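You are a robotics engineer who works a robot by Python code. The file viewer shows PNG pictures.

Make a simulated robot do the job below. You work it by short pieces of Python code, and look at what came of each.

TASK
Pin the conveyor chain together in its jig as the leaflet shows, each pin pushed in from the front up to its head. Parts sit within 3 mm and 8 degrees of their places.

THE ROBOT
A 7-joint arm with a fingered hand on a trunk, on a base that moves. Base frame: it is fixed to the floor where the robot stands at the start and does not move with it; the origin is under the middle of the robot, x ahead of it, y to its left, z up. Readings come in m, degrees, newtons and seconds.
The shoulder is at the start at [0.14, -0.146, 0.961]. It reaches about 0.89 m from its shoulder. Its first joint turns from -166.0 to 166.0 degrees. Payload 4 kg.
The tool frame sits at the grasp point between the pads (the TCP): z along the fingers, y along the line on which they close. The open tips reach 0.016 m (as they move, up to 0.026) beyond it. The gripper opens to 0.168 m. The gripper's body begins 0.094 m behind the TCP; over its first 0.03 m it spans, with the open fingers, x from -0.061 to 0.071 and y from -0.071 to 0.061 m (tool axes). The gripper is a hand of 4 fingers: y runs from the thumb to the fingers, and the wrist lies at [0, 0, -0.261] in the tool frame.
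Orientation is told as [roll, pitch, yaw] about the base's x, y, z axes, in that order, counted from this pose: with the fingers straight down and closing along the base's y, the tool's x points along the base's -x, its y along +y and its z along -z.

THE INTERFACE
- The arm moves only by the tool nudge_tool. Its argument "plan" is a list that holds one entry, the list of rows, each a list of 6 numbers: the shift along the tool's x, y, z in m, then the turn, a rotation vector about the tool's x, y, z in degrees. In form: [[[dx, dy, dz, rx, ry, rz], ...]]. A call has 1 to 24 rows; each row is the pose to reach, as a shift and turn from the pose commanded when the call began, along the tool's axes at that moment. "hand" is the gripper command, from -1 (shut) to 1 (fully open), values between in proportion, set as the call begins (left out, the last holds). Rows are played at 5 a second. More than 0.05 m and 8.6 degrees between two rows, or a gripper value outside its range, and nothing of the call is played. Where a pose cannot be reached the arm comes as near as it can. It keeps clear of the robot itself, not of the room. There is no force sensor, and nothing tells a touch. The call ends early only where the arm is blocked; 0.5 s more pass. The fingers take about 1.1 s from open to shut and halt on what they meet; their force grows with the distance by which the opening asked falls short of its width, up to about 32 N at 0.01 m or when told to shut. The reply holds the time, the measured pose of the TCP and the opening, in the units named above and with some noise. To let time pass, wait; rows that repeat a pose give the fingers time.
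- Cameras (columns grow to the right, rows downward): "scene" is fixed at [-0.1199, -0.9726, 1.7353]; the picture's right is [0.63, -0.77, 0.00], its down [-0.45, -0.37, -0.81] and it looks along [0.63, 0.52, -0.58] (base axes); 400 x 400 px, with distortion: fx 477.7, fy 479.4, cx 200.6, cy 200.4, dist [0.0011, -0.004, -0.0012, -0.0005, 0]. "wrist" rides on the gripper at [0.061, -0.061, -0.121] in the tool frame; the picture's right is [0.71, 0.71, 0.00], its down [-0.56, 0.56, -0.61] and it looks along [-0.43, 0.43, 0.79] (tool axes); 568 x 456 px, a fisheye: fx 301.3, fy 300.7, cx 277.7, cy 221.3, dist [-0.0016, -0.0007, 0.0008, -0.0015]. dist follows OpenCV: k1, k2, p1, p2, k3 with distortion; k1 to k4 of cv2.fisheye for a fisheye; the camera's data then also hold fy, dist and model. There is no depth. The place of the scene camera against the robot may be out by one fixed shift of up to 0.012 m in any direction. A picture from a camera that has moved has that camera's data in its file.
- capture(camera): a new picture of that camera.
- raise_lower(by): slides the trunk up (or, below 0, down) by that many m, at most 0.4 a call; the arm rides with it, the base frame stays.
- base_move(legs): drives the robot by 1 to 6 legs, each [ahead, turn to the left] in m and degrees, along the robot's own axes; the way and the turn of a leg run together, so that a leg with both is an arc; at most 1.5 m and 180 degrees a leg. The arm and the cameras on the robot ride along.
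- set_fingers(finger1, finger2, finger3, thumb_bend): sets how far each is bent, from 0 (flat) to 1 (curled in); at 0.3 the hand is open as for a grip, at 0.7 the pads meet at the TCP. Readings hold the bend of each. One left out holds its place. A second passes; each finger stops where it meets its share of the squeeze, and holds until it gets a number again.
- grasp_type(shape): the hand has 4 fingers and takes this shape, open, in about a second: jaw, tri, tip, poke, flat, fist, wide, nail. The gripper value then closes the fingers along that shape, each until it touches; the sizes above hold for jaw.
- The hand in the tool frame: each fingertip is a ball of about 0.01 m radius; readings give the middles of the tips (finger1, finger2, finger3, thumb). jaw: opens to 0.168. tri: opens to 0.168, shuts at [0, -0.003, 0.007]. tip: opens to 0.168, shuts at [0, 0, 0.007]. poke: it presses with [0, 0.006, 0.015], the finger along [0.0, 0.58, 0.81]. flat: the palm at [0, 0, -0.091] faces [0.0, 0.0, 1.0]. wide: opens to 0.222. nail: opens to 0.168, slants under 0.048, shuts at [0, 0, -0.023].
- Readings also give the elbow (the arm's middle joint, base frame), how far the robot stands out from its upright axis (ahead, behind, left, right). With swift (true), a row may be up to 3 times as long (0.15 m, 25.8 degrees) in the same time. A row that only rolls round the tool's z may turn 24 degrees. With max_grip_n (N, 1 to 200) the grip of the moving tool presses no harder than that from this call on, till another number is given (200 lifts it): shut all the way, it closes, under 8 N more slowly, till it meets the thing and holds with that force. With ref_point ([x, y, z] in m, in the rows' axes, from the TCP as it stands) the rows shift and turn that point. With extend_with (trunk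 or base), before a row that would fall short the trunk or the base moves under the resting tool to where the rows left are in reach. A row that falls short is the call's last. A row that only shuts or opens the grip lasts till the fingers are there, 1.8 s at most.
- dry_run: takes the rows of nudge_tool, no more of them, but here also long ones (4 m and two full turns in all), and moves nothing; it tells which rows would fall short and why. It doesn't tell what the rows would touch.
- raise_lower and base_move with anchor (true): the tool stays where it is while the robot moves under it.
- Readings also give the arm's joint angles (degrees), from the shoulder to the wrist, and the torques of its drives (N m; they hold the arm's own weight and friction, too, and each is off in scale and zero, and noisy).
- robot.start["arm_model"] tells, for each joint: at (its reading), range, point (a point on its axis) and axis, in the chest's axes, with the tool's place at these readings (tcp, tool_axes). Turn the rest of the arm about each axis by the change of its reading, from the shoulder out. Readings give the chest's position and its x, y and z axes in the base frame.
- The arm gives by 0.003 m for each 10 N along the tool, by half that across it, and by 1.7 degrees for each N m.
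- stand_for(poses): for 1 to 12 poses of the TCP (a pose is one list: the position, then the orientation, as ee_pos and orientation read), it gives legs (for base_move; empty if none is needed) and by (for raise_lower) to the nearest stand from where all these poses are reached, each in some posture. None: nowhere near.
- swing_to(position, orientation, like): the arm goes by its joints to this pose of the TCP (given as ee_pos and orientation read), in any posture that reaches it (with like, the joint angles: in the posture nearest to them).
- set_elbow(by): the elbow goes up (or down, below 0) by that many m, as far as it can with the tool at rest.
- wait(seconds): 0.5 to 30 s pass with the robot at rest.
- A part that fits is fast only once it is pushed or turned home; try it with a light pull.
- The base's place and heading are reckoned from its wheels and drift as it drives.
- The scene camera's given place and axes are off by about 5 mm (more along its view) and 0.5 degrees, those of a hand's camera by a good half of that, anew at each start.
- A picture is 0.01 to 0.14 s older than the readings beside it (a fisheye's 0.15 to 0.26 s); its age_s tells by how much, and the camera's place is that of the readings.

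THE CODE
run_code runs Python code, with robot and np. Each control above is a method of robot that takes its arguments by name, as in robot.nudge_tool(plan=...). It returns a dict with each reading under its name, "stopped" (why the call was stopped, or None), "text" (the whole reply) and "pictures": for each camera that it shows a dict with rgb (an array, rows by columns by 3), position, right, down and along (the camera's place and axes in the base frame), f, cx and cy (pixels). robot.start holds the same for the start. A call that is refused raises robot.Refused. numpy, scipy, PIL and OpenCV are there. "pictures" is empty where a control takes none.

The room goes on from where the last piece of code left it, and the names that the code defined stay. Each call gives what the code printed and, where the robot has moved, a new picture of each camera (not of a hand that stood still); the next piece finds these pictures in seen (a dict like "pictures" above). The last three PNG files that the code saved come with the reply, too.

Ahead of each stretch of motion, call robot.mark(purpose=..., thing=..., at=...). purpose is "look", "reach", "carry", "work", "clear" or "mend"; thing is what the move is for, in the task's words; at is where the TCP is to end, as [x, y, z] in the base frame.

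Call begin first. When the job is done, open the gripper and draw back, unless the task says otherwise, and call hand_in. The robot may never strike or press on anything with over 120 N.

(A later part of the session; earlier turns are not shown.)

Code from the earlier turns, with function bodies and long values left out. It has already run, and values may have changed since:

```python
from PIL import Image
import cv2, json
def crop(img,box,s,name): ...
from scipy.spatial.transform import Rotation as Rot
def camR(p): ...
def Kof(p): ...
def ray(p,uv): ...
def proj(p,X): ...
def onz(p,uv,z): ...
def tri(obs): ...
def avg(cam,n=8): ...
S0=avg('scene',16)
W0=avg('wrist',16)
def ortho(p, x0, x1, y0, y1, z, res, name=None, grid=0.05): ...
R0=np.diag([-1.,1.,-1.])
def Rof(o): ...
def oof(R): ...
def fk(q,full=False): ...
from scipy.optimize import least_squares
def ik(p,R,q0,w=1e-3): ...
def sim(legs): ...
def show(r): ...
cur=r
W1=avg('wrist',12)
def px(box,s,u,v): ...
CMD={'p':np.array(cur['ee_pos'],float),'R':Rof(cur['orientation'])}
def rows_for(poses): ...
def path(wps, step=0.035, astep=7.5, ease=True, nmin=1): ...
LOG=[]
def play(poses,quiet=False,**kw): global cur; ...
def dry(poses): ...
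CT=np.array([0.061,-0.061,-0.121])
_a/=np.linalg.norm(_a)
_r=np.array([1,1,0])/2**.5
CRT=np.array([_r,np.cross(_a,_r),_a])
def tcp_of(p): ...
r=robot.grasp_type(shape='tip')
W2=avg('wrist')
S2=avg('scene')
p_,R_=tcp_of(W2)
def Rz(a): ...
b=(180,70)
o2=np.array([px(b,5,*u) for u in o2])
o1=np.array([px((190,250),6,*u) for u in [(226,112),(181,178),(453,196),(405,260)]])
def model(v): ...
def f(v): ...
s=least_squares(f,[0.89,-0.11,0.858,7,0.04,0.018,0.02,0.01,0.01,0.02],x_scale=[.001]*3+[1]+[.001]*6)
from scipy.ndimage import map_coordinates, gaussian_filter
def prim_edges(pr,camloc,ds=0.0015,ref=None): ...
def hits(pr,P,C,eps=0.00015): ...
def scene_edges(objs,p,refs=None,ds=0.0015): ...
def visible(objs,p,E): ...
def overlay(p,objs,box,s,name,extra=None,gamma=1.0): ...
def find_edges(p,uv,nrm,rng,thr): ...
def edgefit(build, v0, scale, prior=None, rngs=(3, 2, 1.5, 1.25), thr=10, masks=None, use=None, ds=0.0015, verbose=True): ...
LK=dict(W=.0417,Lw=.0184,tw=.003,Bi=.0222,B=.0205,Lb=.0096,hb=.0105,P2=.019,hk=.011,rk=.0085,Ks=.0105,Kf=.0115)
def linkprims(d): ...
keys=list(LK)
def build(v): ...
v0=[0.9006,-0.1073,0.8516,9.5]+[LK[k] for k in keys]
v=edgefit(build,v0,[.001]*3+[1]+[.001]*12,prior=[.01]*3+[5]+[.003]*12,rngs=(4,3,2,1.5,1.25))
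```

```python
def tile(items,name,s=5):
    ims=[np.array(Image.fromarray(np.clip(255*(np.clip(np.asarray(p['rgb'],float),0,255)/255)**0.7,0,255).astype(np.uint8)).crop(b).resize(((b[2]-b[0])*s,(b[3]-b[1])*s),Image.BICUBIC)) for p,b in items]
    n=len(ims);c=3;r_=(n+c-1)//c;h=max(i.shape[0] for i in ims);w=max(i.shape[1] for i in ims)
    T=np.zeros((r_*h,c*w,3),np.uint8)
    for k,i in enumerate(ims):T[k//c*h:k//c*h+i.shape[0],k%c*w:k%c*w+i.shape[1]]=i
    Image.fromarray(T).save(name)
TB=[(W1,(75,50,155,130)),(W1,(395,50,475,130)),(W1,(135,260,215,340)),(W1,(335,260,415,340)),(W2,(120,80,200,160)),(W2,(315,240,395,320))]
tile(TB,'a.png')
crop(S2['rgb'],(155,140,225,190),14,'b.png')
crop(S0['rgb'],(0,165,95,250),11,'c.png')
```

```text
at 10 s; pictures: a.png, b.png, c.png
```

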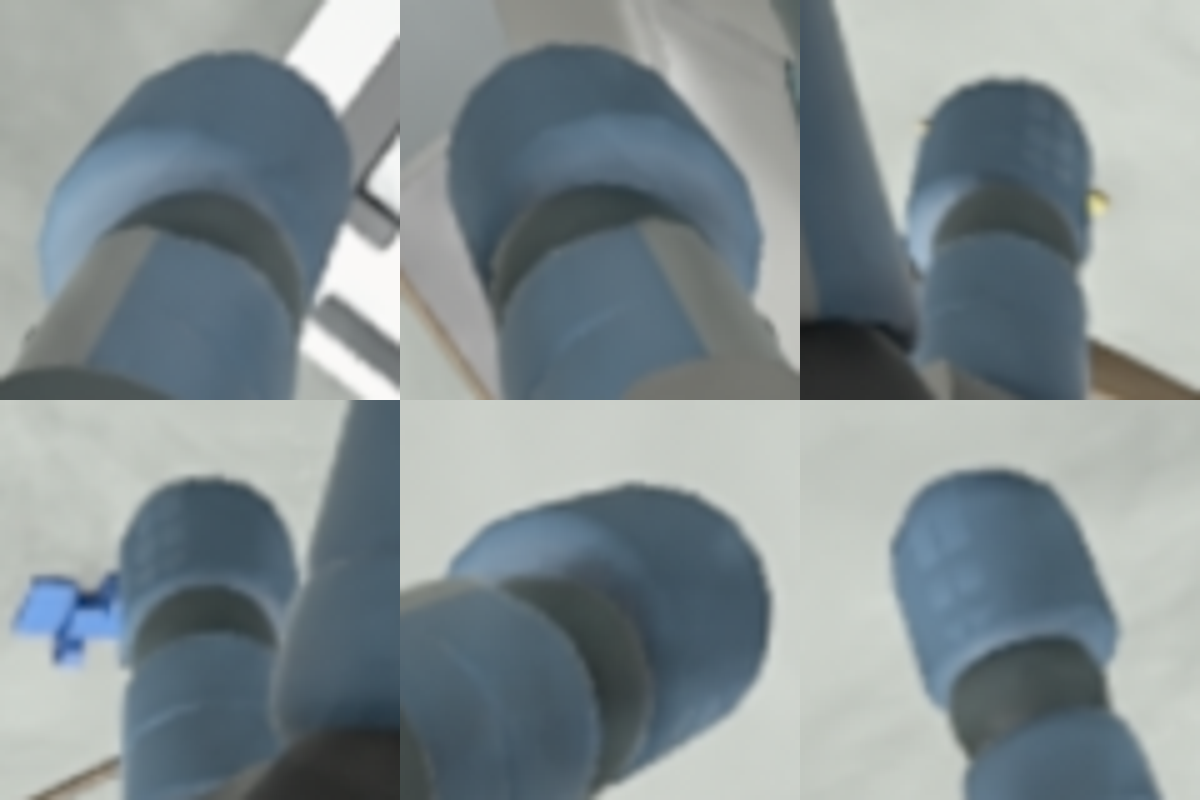

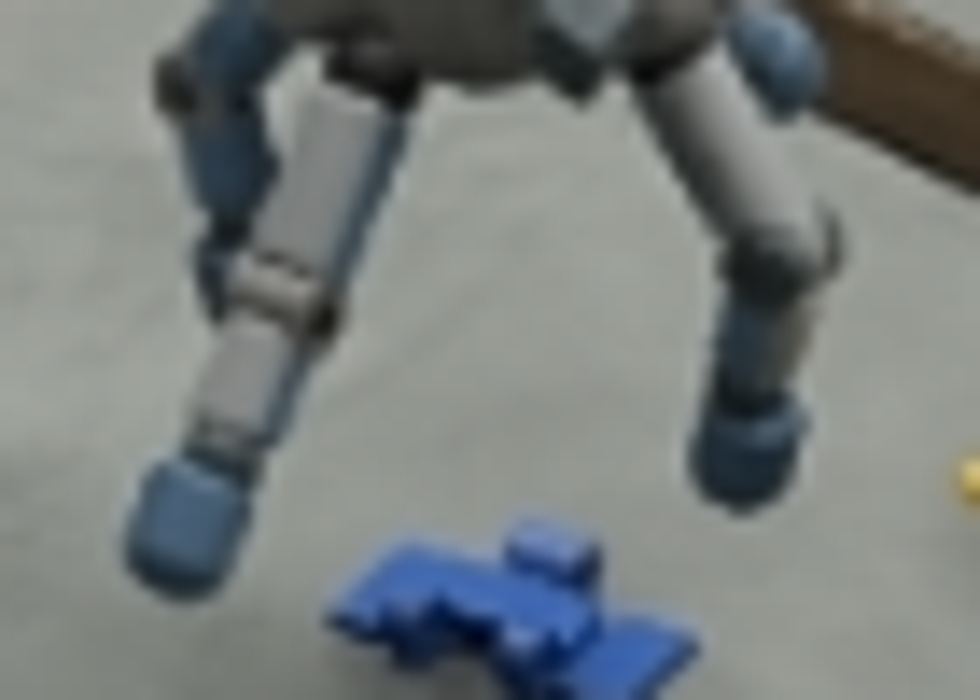

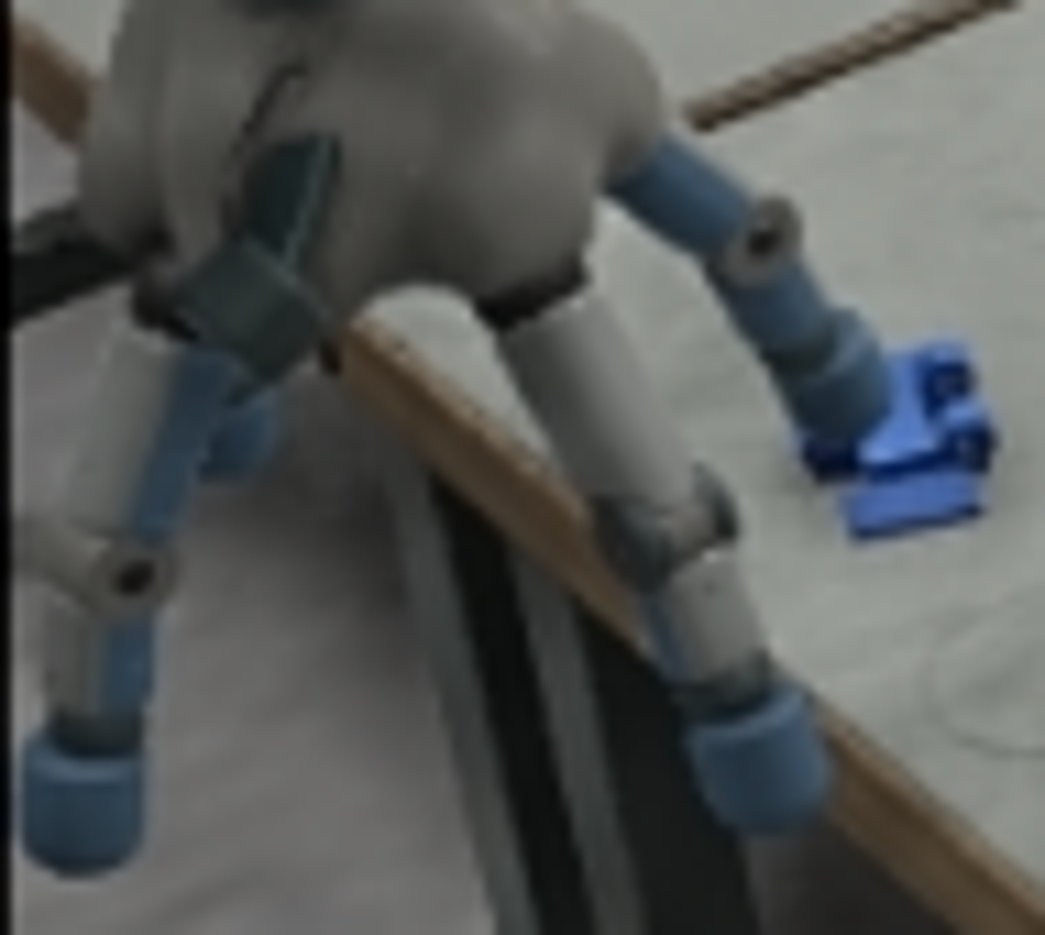

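```python
cont={0:[(60,182),(90,140),(125,100),(157,70),(195,53),(240,52),(275,63),(315,92),(340,125),(352,165),(345,215),(325,268)],
1:[(488,275),(470,235),(450,185),(449,135),(465,95),(495,67),(530,47),(575,44),(620,55),(665,82),(705,125),(735,165)],
2:[(915,180),(925,140),(940,105),(965,86),(1000,78),(1040,82),(1070,105),(1088,140),(1092,175),(1091,235)],
3:[(121,600),(120,555),(135,515),(165,488),(205,477),(245,483),(275,510),(292,550),(296,580)],
4:[(520,513),(580,497),(635,485),(685,492),(730,515),(757,555),(770,605),(762,665),(735,708),(680,745),(640,770)],
5:[(925,680),(905,615),(892,550),(905,505),(935,478),(985,469),(1030,473),(1062,498),(1088,550),(1110,605)]}
tipc=[(0,-0.093),(0.093,0),(-0.093,0),(0,0.093),(0,-0.064),(0,0.064)]
def toolcam(p,d=np.zeros(6)):
    q=dict(p);Rc=Rot.from_rotvec(d[3:]).as_matrix()
    q['position']=CT+d[:3];A=CRT@Rc.T;q['right'],q['down'],q['along']=A;return q
obs=[]
for k,c in cont.items():
    p,b=TB[k];c=np.array(c,float)-[k%3*400,k//3*400]
    uv=np.array([px(b,5,*u) for u in c]);t=np.gradient(uv,axis=0);t/=np.linalg.norm(t,axis=1,keepdims=True);n=np.c_[-t[:,1],t[:,0]]
    off,ok,g=find_edges(p,uv,n,1.5,8);obs.append((uv+off[:,None]*n)[ok])
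tt=np.linspace(0.08,0.26,721)
def sdf_tip(X,c,rt,cr,zb,tap,back):
    rad=np.array([c[0],c[1],0]);rad/=np.linalg.norm(rad)
    D=X-np.array([c[0],c[1],0])-back*rad
    rho=np.hypot(D[...,0],D[...,1])-(rt-cr)-tap*(zb-cr-D[...,2]);h=D[...,2]-(zb-cr)
    return np.hypot(np.maximum(rho,0),np.maximum(h,0))+np.minimum(np.maximum(rho,h),0)-cr+np.maximum(0,-0.007-D[...,2])
def f(v):
    q=toolcam(W1,v[:6]);res=[]
    for uv,c in zip(obs,tipc):
        d=ray(q,uv);X=q['position']+d[:,None,:]*tt[None,:,None]
        res.append(sdf_tip(X,c,*v[6:]).min(1)*1e3)
    return np.r_[np.concatenate(res),0.15*v[:3]/0.002,0.15*v[3:6]/0.004,0.15*(v[8]-0.016)/0.0005]
s=least_squares(f,[0]*6+[0.0105,0.007,0.016,0.03,0.0],x_scale=[.001]*3+[.003]*3+[.001]*3+[.03,.001],diff_step=None)
print(s.x[:3]*1e3,np.degrees(s.x[3:6]),s.x[6:]*1e3,np.sqrt(np.mean(s.fun**2)));print(s.fun.round(2))
C=np.linalg.inv(s.jac.T@s.jac)*0.15**2;print(np.sqrt(np.diag(C))*1e3)
```

```text
[ 4.2789 -2.8686 -3.4412] [0.1609 0.5121 0.0408] [  12.346    21.9449   18.8819 -253.5786    6.7275] 0.5664111486473933
[ 0.58 -0.88 -0.64 -0.26 -0.01 -0.01 -0.2  -0.32 -0.5  -0.45 -0.56  0.09 -0.62 -0.37 -0.45 -0.39 -0.24 -0.15 -0.14 -0.16 -0.37 -0.89  0.09 -0.25
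 -0.26  0.18  0.18 -0.36  0.13  0.05 -0.22 -0.33  1.54 -0.52 -0.22 -0.17 -0.13 -0.4   0.   -0.21 -0.45 -0.54  1.74 -0.01  0.12  0.11  0.39  0.5
  0.43  0.34  0.01 -0.82 -0.39  1.27 -0.27  0.85  1.02  1.14  0.37  0.46  0.2  -0.16  1.8   0.32 -0.22 -0.26  0.11  0.34  0.03  0.86]
[ 0.2286  0.2764  0.1776  1.2233  1.105   0.4282  0.1626  0.9727  0.3686 27.2025  0.2005]
at 10 s; pictures: none, as the robot has not moved
```

```python
def sdf_tip(X,c,rt,cr,zb,tap,back):
    rad=np.array([c[0],c[1],0]);rad/=np.linalg.norm(rad)
    D=X-np.array([c[0],c[1],0])-back*rad
    hh=(zb-cr-D[...,2])
    rho=np.hypot(D[...,0],D[...,1])-(rt-cr)-tap*np.maximum(hh,0);h=-hh
    return np.hypot(np.maximum(rho,0),np.maximum(h,0))+np.minimum(np.maximum(rho,h),0)-cr+np.maximum(0,-0.016-D[...,2])
for cr0 in (0.004,0.008):
    s=least_squares(f,[0]*6+[0.0105,cr0,0.016,0.03,0.0],x_scale=[.001]*3+[.003]*3+[.001]*3+[.03,.001],bounds=([-1]*6+[0.008,0.002,0.01,-0.01,-0.004],[1]*6+[0.014,0.012,0.02,0.2,0.004]),loss='soft_l1',f_scale=0.2)
    print(s.x[:3]*1e3,np.degrees(s.x[3:6]),s.x[6:]*1e3,np.sqrt(np.mean(s.fun**2)));print(s.fun.round(2))
q=toolcam(W1,s.x[:6]);rt,cr,zb,tap,back=s.x[6:]
T=np.array(Image.open('a.png'))
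for k,c in enumerate(tipc):
    c=np.array(c);c=c+back*c/np.linalg.norm(c);a=np.linspace(0,2*np.pi,60)
    prof=[(rt-cr+cr*np.cos(t),zb-cr+cr*np.sin(t)) for t in np.linspace(0,np.pi/2,6)]+[(rt+tap*(zb-cr+0.008),-0.008)]
    X=np.vstack([np.c_[c[0]+r_*np.cos(a),c[1]+r_*np.sin(a),np.full(60,z_)] for r_,z_ in prof])
    uv=(proj(q,X)-TB[k][1][:2]+.5)*5-.5+[k%3*400,k//3*400]
    cv2.polylines(T,[cv2.convexHull(uv.round().astype(np.int32))],True,(255,0,0),1)
Image.fromarray(T).save('b.png')
```

```text
[ 2.8526 -1.457  -0.039 ] [-0.0852  0.2106  0.015 ] [12.064  11.1769 15.0353 -9.999   3.9143] 1.1621986060641127
[-4.44 -3.17 -1.19 -0.01  0.24  0.06 -0.16 -0.21 -0.3  -0.17 -0.17  0.7   0.1   0.09 -0.06 -0.09 -0.02  0.02  0.06  0.23 -0.56 -2.82 -4.37 -0.27
  0.19  0.05 -0.06 -0.5   0.17 -0.   -0.26  0.04  1.66  0.19 -0.1  -0.2  -0.04 -0.4  -0.15 -0.22  0.08 -0.6   2.84  0.89  0.67  0.4   0.46  0.37
  0.14  0.09 -0.03 -2.05 -3.54 -1.13 -0.06  0.49  0.49  0.71  0.02  0.21  0.18  0.66  1.3   0.21 -0.11 -0.   -0.06  0.14  0.01 -0.29]
[ 2.4019 -0.891  -6.726 ] [ 0.209   0.4144 -0.0082] [11.9729 11.9996 10.0001 -9.9872  3.989 ] 0.8792480133100168
[-1.59 -2.55 -1.2   0.02  0.3  -0.02 -0.36 -0.52 -0.64 -0.46 -0.34  0.71  0.19 -0.   -0.22 -0.24 -0.13 -0.02  0.1   0.33 -0.51 -2.49 -2.21 -0.23
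  0.25  0.13 -0.05 -0.61  0.04 -0.03 -0.17  0.17  1.81  0.28  0.04 -0.1  -0.01 -0.37 -0.02 -0.06  0.18 -0.51  2.87  0.91  0.57  0.22  0.24  0.18
  0.05  0.14  0.1  -1.86 -2.26 -0.64  0.05  0.62  0.56  0.7  -0.02  0.25  0.29  0.75  1.37  0.18 -0.07 -0.5   0.14  0.27 -0.01 -1.8 ]
at 10 s; pictures: b.png
```

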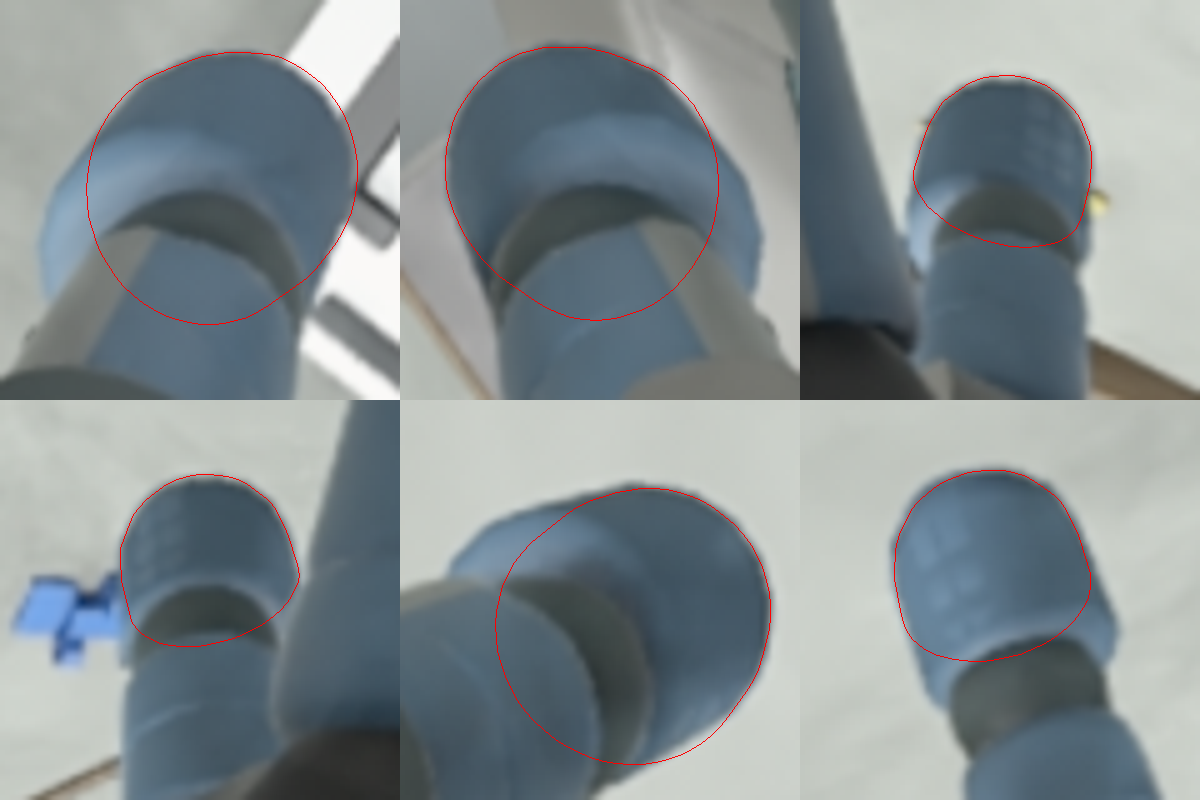

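```python
def tipframe(c,tilt,zc=0.007):
    rad=np.array([c[0],c[1],0.]);rad/=np.linalg.norm(rad)
    ax=np.array([0,0,1.])*np.cos(tilt)+rad*np.sin(tilt);out=rad*np.cos(tilt)-np.array([0,0,1.])*np.sin(tilt)
    return np.array([c[0],c[1],zc]),np.array([out,np.cross(ax,out),ax])
def sdf_tip(X,c,tilt,rt,cr,lb,tap,back):
    o,A=tipframe(c,tilt);D=(X-o)@A.T
    hh=(lb-cr-D[...,2])
    rho=np.hypot(D[...,0]-back,D[...,1])-(rt-cr)-tap*np.maximum(hh,0);h=-hh
    return np.hypot(np.maximum(rho,0),np.maximum(h,0))+np.minimum(np.maximum(rho,h),0)-cr+np.maximum(0,-0.022-D[...,2])
def f(v):
    q=toolcam(W1,v[:6]);res=[]
    for k,(uv,c) in enumerate(zip(obs,tipc)):
        d=ray(q,uv);X=q['position']+d[:,None,:]*tt[None,:,None]
        res.append(sdf_tip(X,c,v[6] if k<4 else v[7],*v[8:]).min(1)*1e3)
    return np.r_[np.concatenate(res),0.15*v[:3]/0.002,0.15*v[3:6]/0.004,0.15*v[12]/0.0005]
for cr0 in (0.004,0.008):
    s=least_squares(f,[0]*6+[0.2,-0.2,0.0105,cr0,0.009,0.03,0.0],x_scale=[.001]*3+[.003]*3+[.05,.05]+[.001]*3+[.03,.001],bounds=([-1]*8+[0.008,0.002,0.002,-0.01,-0.004],[1]*8+[0.014,0.012,0.02,0.2,0.004]),loss='soft_l1',f_scale=0.2)
    print(s.x[:3]*1e3,np.degrees(s.x[3:8]),s.x[8:]*1e3,np.sqrt(np.mean(s.fun**2)));print(s.fun.round(2))
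C=np.linalg.inv(s.jac.T@s.jac)*0.15**2;print(np.sqrt(np.diag(C))*1e3)
q=toolcam(W1,s.x[:6]);rt,cr,lb,tap,back=s.x[8:]
T=np.array(Image.open('a.png'))
for k,c in enumerate(tipc):
    o,A=tipframe(c,s.x[6] if k<4 else s.x[7]);a=np.linspace(0,2*np.pi,60)
    prof=[(rt-cr+cr*np.cos(t),lb-cr+cr*np.sin(t)) for t in np.linspace(0,np.pi/2,6)]+[(rt+tap*(lb-cr+0.012),-0.012)]
    X=np.vstack([np.c_[back+r_*np.cos(a),r_*np.sin(a),np.full(60,z_)] for r_,z_ in prof])@A+o
    uv=(proj(q,X)-TB[k][1][:2]+.5)*5-.5+[k%3*400,k//3*400]
    cv2.polylines(T,[cv2.convexHull(uv.round().astype(np.int32))],True,(255,0,0),1)
Image.fromarray(T).save('b.png')
tipfit=s.x.copy()
```

```text
[1.5884 0.3149 5.0961] [  0.0014   0.1115   0.027   15.9471 -13.7801] [11.9764 11.9998 10.588  -1.0356  2.0755] 0.2291010568369388
[-0.07 -0.01 -0.04 -0.04  0.03 -0.01 -0.13 -0.1  -0.16 -0.03 -0.07  0.08 -1.26  0.14  0.01 -0.02  0.02 -0.01 -0.07 -0.03  0.07  0.   -0.02  0.06
 -0.09 -0.03 -0.03 -0.43  0.25  0.13 -0.15 -0.03  0.09 -0.66 -0.1   0.    0.22 -0.12  0.1  -0.16  0.07 -0.09 -0.02  0.15  0.32  0.06  0.15  0.12
 -0.02  0.01  0.02 -0.08  0.07  0.08  0.14  0.21  0.1   0.22 -0.46 -0.14 -0.05  0.18  0.06  0.12  0.02  0.38  0.    0.07  0.02  0.62]
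[1.5889 0.3118 5.0936] [  0.0007   0.1118   0.0268  15.9489 -13.7758] [11.9767 11.9899 10.5805 -1.0406  2.0778] 0.22911177642804614
[-0.07 -0.01 -0.04 -0.04  0.03 -0.01 -0.13 -0.1  -0.16 -0.03 -0.07  0.08 -1.26  0.14  0.01 -0.02  0.02 -0.01 -0.07 -0.03  0.07  0.   -0.02  0.06
 -0.09 -0.03 -0.03 -0.43  0.25  0.13 -0.15 -0.03  0.09 -0.66 -0.11  0.    0.22 -0.12  0.1  -0.16  0.07 -0.09 -0.02  0.15  0.32  0.06  0.15  0.12
 -0.02  0.01  0.02 -0.08  0.07  0.08  0.14  0.21  0.1   0.22 -0.46 -0.14 -0.05  0.18  0.06  0.12  0.02  0.38  0.    0.07  0.02  0.62]
[ 0.466   0.3745  0.5307  1.2988  1.5089  0.4974  7.9229 12.5207  0.0919  1.0277  0.652   6.9447  0.4497]
at 10 s; pictures: b.png
```

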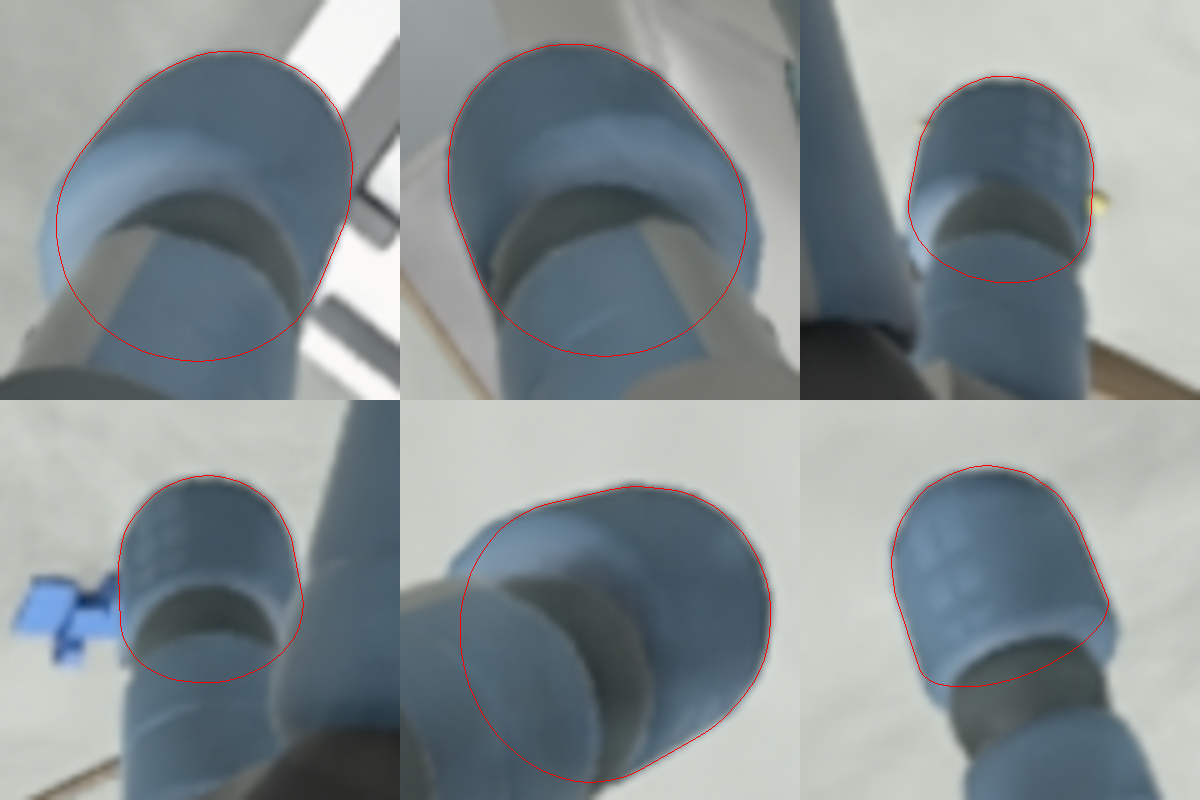

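```python
def hv(w): return float(2*w/0.168-1)
robot.mark(purpose='reach',thing='first blue link',at=[0.899,-0.1065,0.868])
play(path([([0.899,-0.106,0.905],Rof([0,0,9.5])),([0.899,-0.106,0.880],Rof([0,0,9.5]))],step=0.014),hand=hv(0.056))
W3=avg('wrist');S3=avg('scene')
p_,R_=tcp_of(W3); print(p_,oof(R_))
crop(W3['rgb'],(150,90,400,310),4,'a.png')
crop(S3['rgb'],(160,140,230,200),14,'b.png')
```

```text
{'stopped': None, 'clock': 11.3, 'ee_pos': [0.899, -0.1056, 0.8808], 'orientation': [-0.1, 0.4, 9.4], 'grip_width': 0.0553, 'bend': [0.04, 0.57, 0.04, 0.57], 'fingertips': [[0.1241, 0.0, -0.0127], [0.0011, 0.0374, 0.0057], [-0.1245, 0.0002, -0.0135], [0.0001, -0.0369, 0.0069]], 'joint angles': [20.3, -37.9, 40.1, 85.5, 0.1, 54.8, -89.1], 'joint torques': [0.42, -0.03, -15.11, -4.95, 0.16, -0.03, 0.09], 'robot x, y, heading': [0.2514, -0.1009, -7.2], 'chest position': [0.2513, -0.1033, 1.1007], 'trunk travel left (down, up)': [-0.585, 0.005]}
cmd [ 0.899 -0.106  0.88 ] [0.  0.  9.5] err mm [0.  0.4 0.8]
[ 0.8996 -0.1066  0.8802] [-0.0651  0.2778  9.3825]
at 11 s; pictures: scene, wrist, a.png, b.png
```

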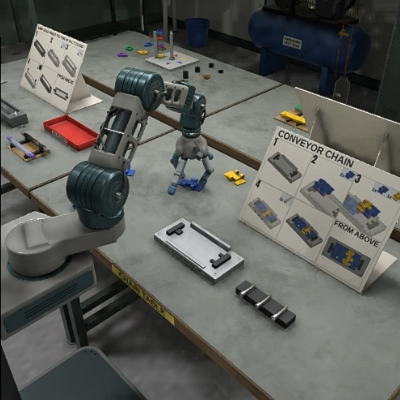

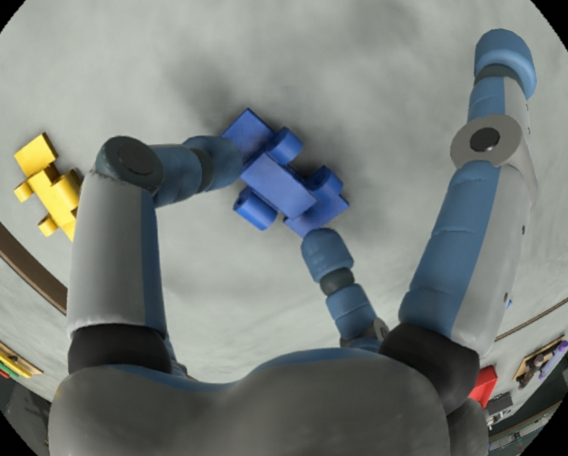

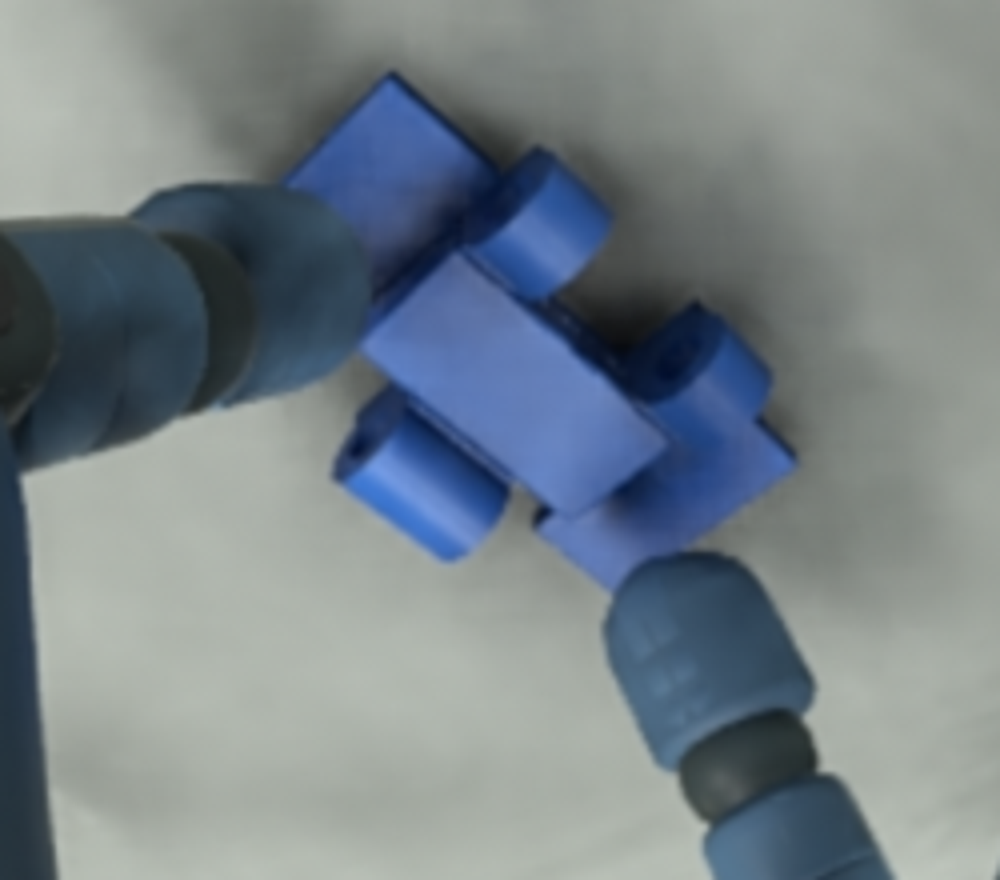

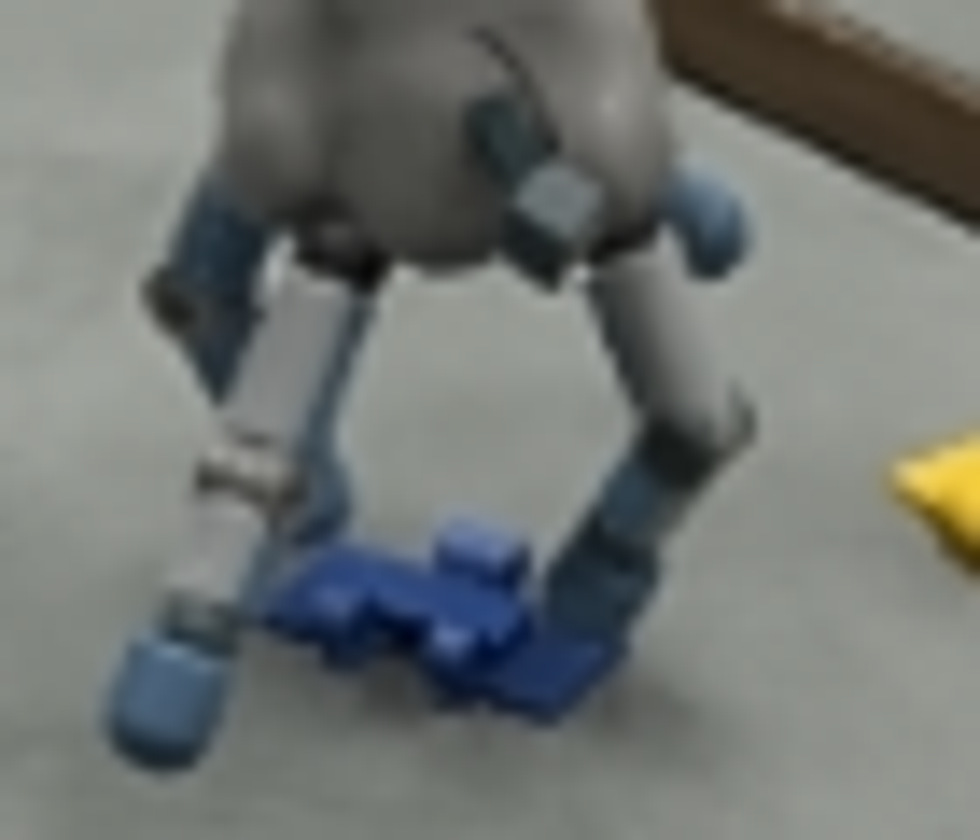

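```python
b3=(150,90)
for c,cc in (([(185,184),(235,183),(285,188),(325,205),(355,235),(371,280),(368,320),(345,358),(300,384),(250,400)],(0,-0.0371)),([(650,745),(625,690),(604,635),(610,598),(635,567),(670,553),(710,552),(745,570),(775,612),(800,660)],(0,0.0371))):
    uv=np.array([px(b3,4,*u) for u in c]);t=np.gradient(uv,axis=0);t/=np.linalg.norm(t,axis=1,keepdims=True);n=np.c_[-t[:,1],t[:,0]]
    off,ok,g=find_edges(W3,uv,n,1.0,6);obs.append((uv+off[:,None]*n)[ok]);tipc.append(cc)
def f(v):
    q=toolcam(W1,v[:6]);res=[]
    for k,(uv,c) in enumerate(zip(obs,tipc)):
        d=ray(q,uv);X=q['position']+d[:,None,:]*tt[None,:,None]
        res.append(sdf_tip(X,c,v[6] if k<4 else v[7] if k<6 else v[8],*v[9:]).min(1)*1e3)
    return np.r_[np.concatenate(res),0.15*v[:3]/0.002,0.15*v[3:6]/0.004,0.15*v[13]/0.002]
s=least_squares(f,[0]*6+[0.2,-0.2,-0.6,0.0115,0.008,0.009,0.0,0.0],x_scale=[.001]*3+[.003]*3+[.05]*3+[.001]*3+[.03,.001],bounds=([-1]*9+[0.008,0.002,0.002,-0.01,-0.004],[1]*9+[0.014,0.012,0.02,0.2,0.004]),loss='soft_l1',f_scale=0.2)
print(s.x[:3]*1e3,np.degrees(s.x[3:9]),s.x[9:]*1e3,np.sqrt(np.mean(s.fun**2)));print(s.fun.round(2))
C=np.linalg.inv(s.jac.T@s.jac)*0.15**2;print(np.sqrt(np.diag(C))*1e3)
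tipfit=s.x.copy()
def colormask(p,grow=3):
    # fingers: dull blue-grey, links: saturated
    I=np.asarray(p['rgb'],float);R_,G_,B_=I[...,0],I[...,1],I[...,2]
    m=(B_>R_+8)&(G_-R_>0.45*(B_-R_))&(G_>R_+6)
    m=cv2.morphologyEx(m.astype(np.uint8),cv2.MORPH_OPEN,np.ones((7,7),np.uint8))
    return cv2.dilate(m,cv2.getStructuringElement(cv2.MORPH_ELLIPSE,(2*grow+1,)*2))>0
W3['mask']=colormask(W3)
Image.fromarray((W3['rgb']*np.where(W3['mask'],0.4,1)[...,None]).astype(np.uint8)).save('c.png')
LK.update(W=.042,Lw=.0187,tw=.0025,Bi=.0225,B=.0213,Lb=.0098,hb=.010,P2=.019,hk=.009,rk=.0089,Ks=.0103,Kf=.0109)
def build(v):
    o=[(Rz(v[3]),v[:3],linkprims(dict(zip(keys,v[4:]))))]
    return [(W2,o),(W3,o)]
v=edgefit(build,[0.9015,-0.1065,0.850,9.7]+[LK[k] for k in keys],[.001]*3+[1]+[.001]*12,prior=[.01]*3+[5]+[.003,.003,.00001]+[.003]*9,rngs=(3,2,1.5,1.25))
print(v[:4],{k:float(round(x*1e3,2)) for k,x in zip(keys,v[4:])})
overlay(W3,build(v)[0][1],(200,95,365,250),7,'b.png',gamma=0.7)
```

```text
[0.8029 1.1382 7.5278] [  0.0771   0.1439   0.0283  16.4326 -17.3079 -29.3868] [11.7597 12.     11.8729  7.5784  0.8268] 0.38701860170597213
[-0.06  0.01 -0.   -0.08 -0.07 -0.15 -0.28 -0.22 -0.23 -0.02  0.03  0.06 -1.26  0.26  0.05 -0.05 -0.06 -0.11 -0.18 -0.12  0.03 -0.02 -0.04  0.07
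 -0.04 -0.05 -0.1  -0.53  0.16  0.1  -0.09  0.07  0.04 -0.56  0.06  0.08  0.22 -0.17  0.03 -0.19  0.07 -0.12 -0.24  0.41  0.94  0.44  0.23 -0.1
 -0.51 -0.67 -0.7  -0.61 -0.09  0.05 -0.06 -0.16 -0.34 -0.2  -0.68 -0.12  0.16  0.38  0.04  0.12  0.28 -0.1   0.28  0.32  0.37  0.81  0.86  0.27
  0.41  1.26  1.06  1.14  0.22  0.3   0.18 -0.19 -0.08  0.06  0.09  0.56  0.05  0.09  0.02  0.06]
[ 0.3929  0.3295  0.3944  1.3356  1.4701  0.5516  7.5507 18.5882 22.9938  0.0774  0.7864  0.4346  6.7011  0.3334]
n [413, 129] rms px 0.417 med 0.247
[ 0.8995 -0.1086  0.857   9.7543] {'W': 40.72, 'Lw': 18.11, 'tw': 2.49, 'Bi': 22.34, 'B': 20.83, 'Lb': 9.51, 'hb': 8.22, 'P2': 18.44, 'hk': 7.81, 'rk': 8.66, 'Ks': 10.05, 'Kf': 10.53}
at 11 s; pictures: c.png, b.png
```

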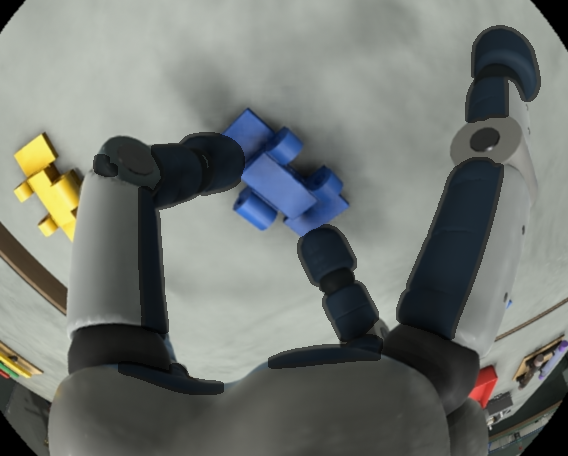

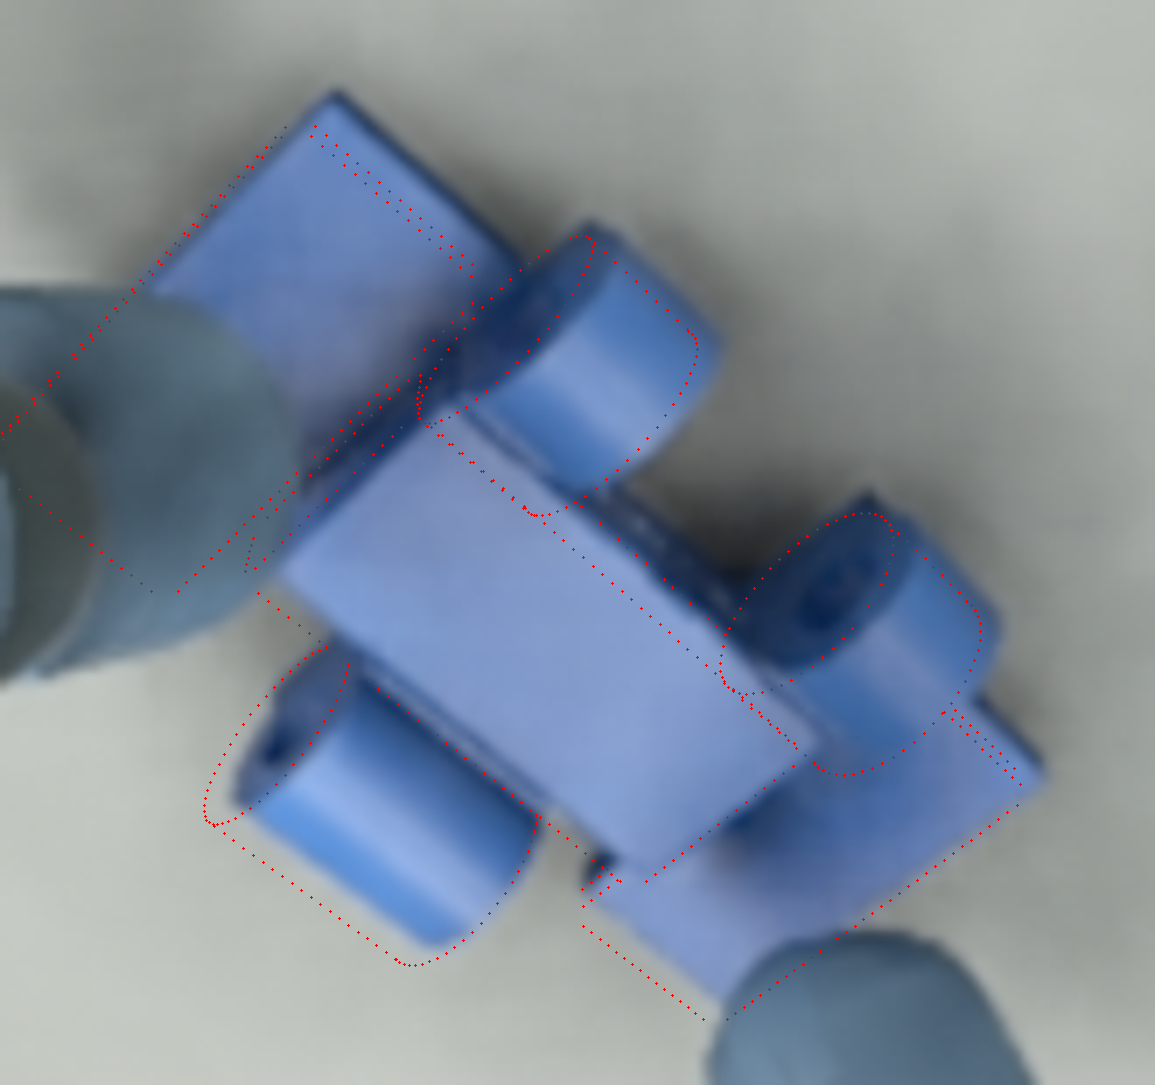

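```python
def fit1(p,v0,d=None,rngs=(6,4,3,2,1.5,1.25),prior=(.01,.01,.01,5),**kw):
    d=d or LK
    return edgefit(lambda v:[(p,[(Rz(v[3]),v[:3],linkprims(d))])],v0,[.001]*3+[1],prior=prior,rngs=rngs,**kw)
for p in (W2,W3): print(fit1(p,[0.900,-0.1065,0.850,9.7]))
def build(v):
    d=linkprims(dict(zip(keys,v[8:])))
    return [(W2,[(Rz(v[3]),v[:3],d)]),(W3,[(Rz(v[7]),v[4:7],d)])]
a=fit1(W2,[0.900,-0.1065,0.850,9.7]);b=fit1(W3,[0.900,-0.1065,0.850,9.7])
v=edgefit(build,list(a)+list(b)+[LK[k] for k in keys],([.001]*3+[1])*2+[.001]*12,prior=([.01]*3+[5])*2+[.00001,.003,.00001]+[.003]*9,rngs=(2,1.5,1.25))
print(v[:8],{k:float(round(x*1e3,2)) for k,x in zip(keys,v[8:])})
overlay(W3,build(v)[1][1],(200,95,365,250),7,'b.png',gamma=0.7)
```

```text
n [419] rms px 0.428 med 0.32
[ 0.9015 -0.1064  0.8502  9.7849]
n [320] rms px 0.43 med 0.321
[ 0.8995 -0.1054  0.8494  9.2254]
n [419] rms px 0.428 med 0.32
n [320] rms px 0.43 med 0.321
n [405, 307] rms px 0.37 med 0.239
[ 0.9015 -0.1064  0.8509  9.7645  0.8995 -0.1054  0.8503  9.3299] {'W': 42.0, 'Lw': 18.72, 'tw': 2.49, 'Bi': 23.01, 'B': 21.42, 'Lb': 10.11, 'hb': 8.49, 'P2': 18.96, 'hk': 8.28, 'rk': 8.84, 'Ks': 10.32, 'Kf': 10.94}
at 11 s; pictures: b.png
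```

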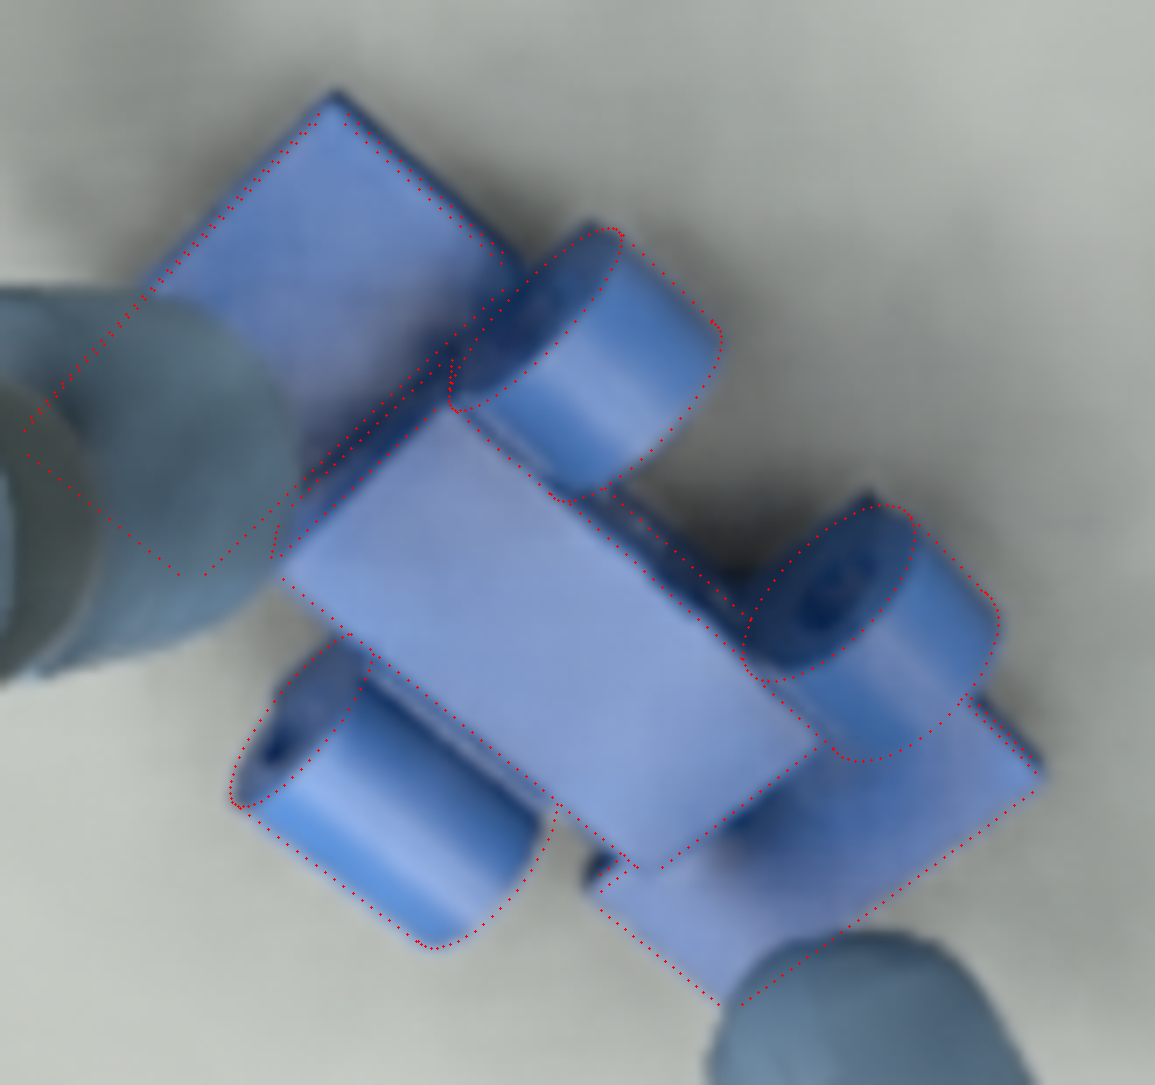

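```python
def rebase(p,P,R,d=np.zeros(6)):
    q=toolcam(p,d);q['position']=P+R@q['position']
    for k in('right','down','along'): q[k]=R@q[k]
    return q
def intool(p,X):
    P,R=tcp_of(p);return R.T@(X-P)
for p,X,lg in ((W2,v[:3],LOG[0]),(W3,v[4:7],LOG[1])):
    t=intool(p,X);print(t, 'via cmd',lg[0]+lg[1]@t,'via ee',np.array(lg[2])+Rof(lg[3])@t)
print(W2['right'],W3['right'])
for p in (W0,W1,W2,W3):
    print(np.linalg.norm(camR(p),axis=1),camR(p)[0]@camR(p)[2])
```

```text
[-0.0158  0.0045  0.084 ] via cmd [ 0.9002 -0.1056  0.851 ] via ee [ 0.9013 -0.1051  0.8516]
[-0.0002  0.0012  0.0299] via cmd [ 0.899  -0.1048  0.8501] via ee [ 0.8988 -0.1044  0.8509]
[-0.7895  0.6136 -0.0023] [-0.8129  0.5824  0.0026]
[1. 1. 1.] -4.988999999983033e-05
[1. 1. 1.] -1.598000000003698e-05
[0.9999 1.     1.    ] 6.990000000008886e-06
[1.     1.     1.0001] 8.0519999999942e-05
at 11 s; pictures: none, as the robot has not moved
```

```python
def brief(r): print('z',r['ee_pos'][2],'cmd',round(CMD['p'][2],4),'tau',r['joint torques'][2:6],'tips',r['fingertips'][1],r['fingertips'][3],'w',r['grip_width'])
def linkintool(p,v0,**kw):
    q=toolcam(p);q['mask']=colormask(p)
    # 6-dof fit in the tool frame; v=(x,y,z,yaw,rx,ry); link z is up = -tool z
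    def bld(v): return [(q,[(Rot.from_rotvec(np.radians([v[4],v[5],0])).as_matrix()@R0@Rz(v[3]),v[:3],linkprims(LK))])]
    v=edgefit(bld,v0,[.001]*3+[1]*3,prior=kw.pop('prior',[.01]*3+[5,3,3]),rngs=kw.pop('rngs',(6,4,3,2,1.5,1.25)),**kw)
    return v,bld(v)[0]
LK.update(W=.042,Lw=.0187,tw=.0025,Bi=.0228,B=.0214,Lb=.0100,hb=.009,P2=.019,hk=.0087,rk=.0088,Ks=.0103,Kf=.0109)
print(linkintool(W3,[0,0.0012,0.03,0,0,0])[0])
play(path([([0.8985,-0.1045,0.869],CMD['R'])],step=0.006,ease=False),quiet=True);brief(cur)
W4=avg('wrist');v,(q,o)=linkintool(W4,[0,0.0,0.019,0,0,0]);print(v)
overlay(q,o,(190,95,375,270),6,'a.png',gamma=0.7)
```

```text
n [309] rms px 0.417 med 0.243
[-0.0002  0.0012  0.0302 -0.0399 -0.2912  0.0632]
z 0.8736 cmd 0.869 tau [-12.02, -3.09, -0.04, 0.25] tips [0.0011, 0.0374, 0.0057] [0.0001, -0.0369, 0.0069] w 0.0557
n [302] rms px 0.403 med 0.21
[-0.0006 -0.0001  0.0222 -0.1693 -0.0813 -0.0167]
at 12 s; pictures: scene, wrist, a.png
```

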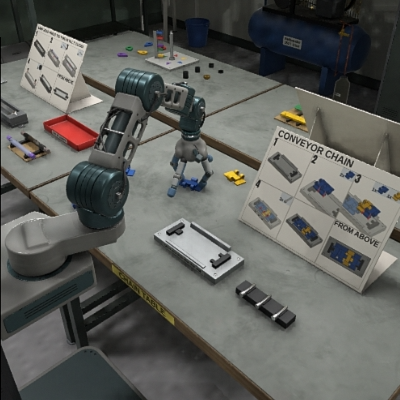

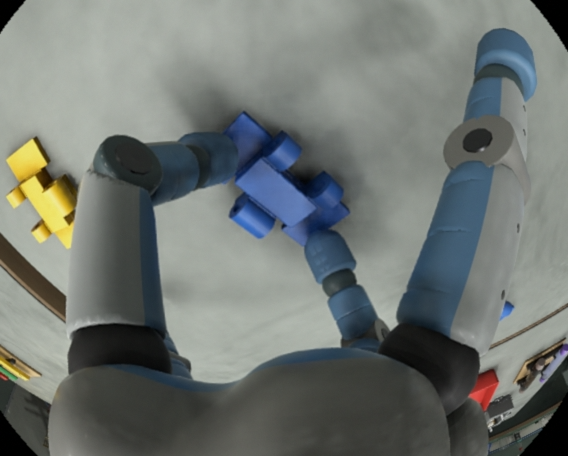

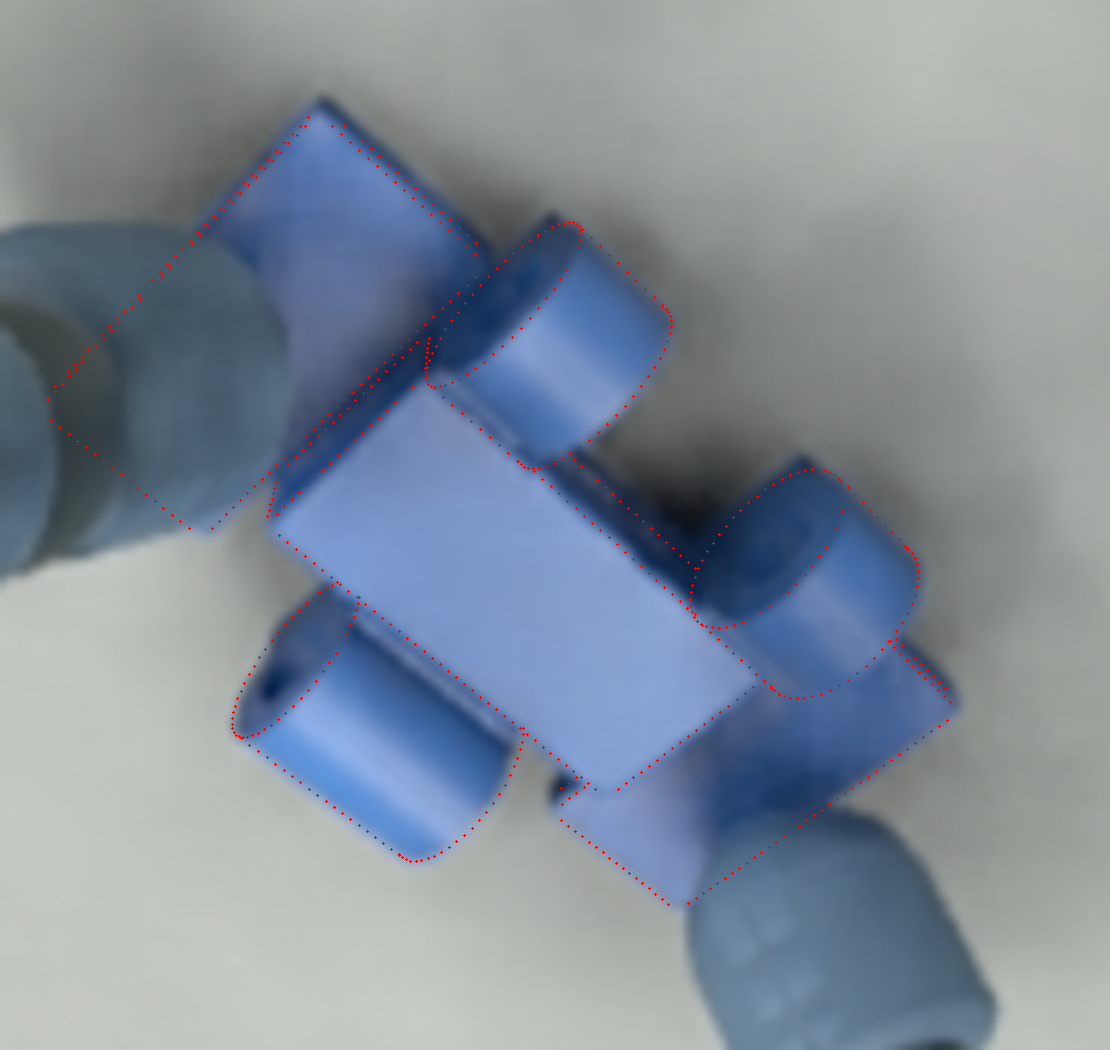

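```python
robot.mark(purpose='reach',thing='first blue link',at=[0.8805,-0.107,0.876])
R_=CMD['R'];p0=CMD['p'].copy()
p1=p0+R_@np.array([0.003,0,0]);p1[2]=0.8765
p2=p0+R_@np.array([0.0183,0.0003,0]);p2[2]=0.8762
play([(p1,R_),((p1+p2)/2,R_),(p2,R_)],quiet=True);brief(cur)
W5=avg('wrist');v,(q,o)=linkintool(W5,[-0.019,0.0,0.026,0,0,0]);print(v)
overlay(q,o,(170,95,375,290),5,'a.png',gamma=0.7)
```

```text
z 0.8771 cmd 0.8762 tau [-13.99, -5.37, 0.03, 0.14] tips [-0.0001, 0.0375, 0.0066] [-0.0001, -0.038, 0.0068] w 0.0549
n [264] rms px 0.413 med 0.229
[-0.0167 -0.0008  0.0242 -0.1985 -0.0633 -0.24  ]
at 13 s; pictures: scene, wrist, a.png
```

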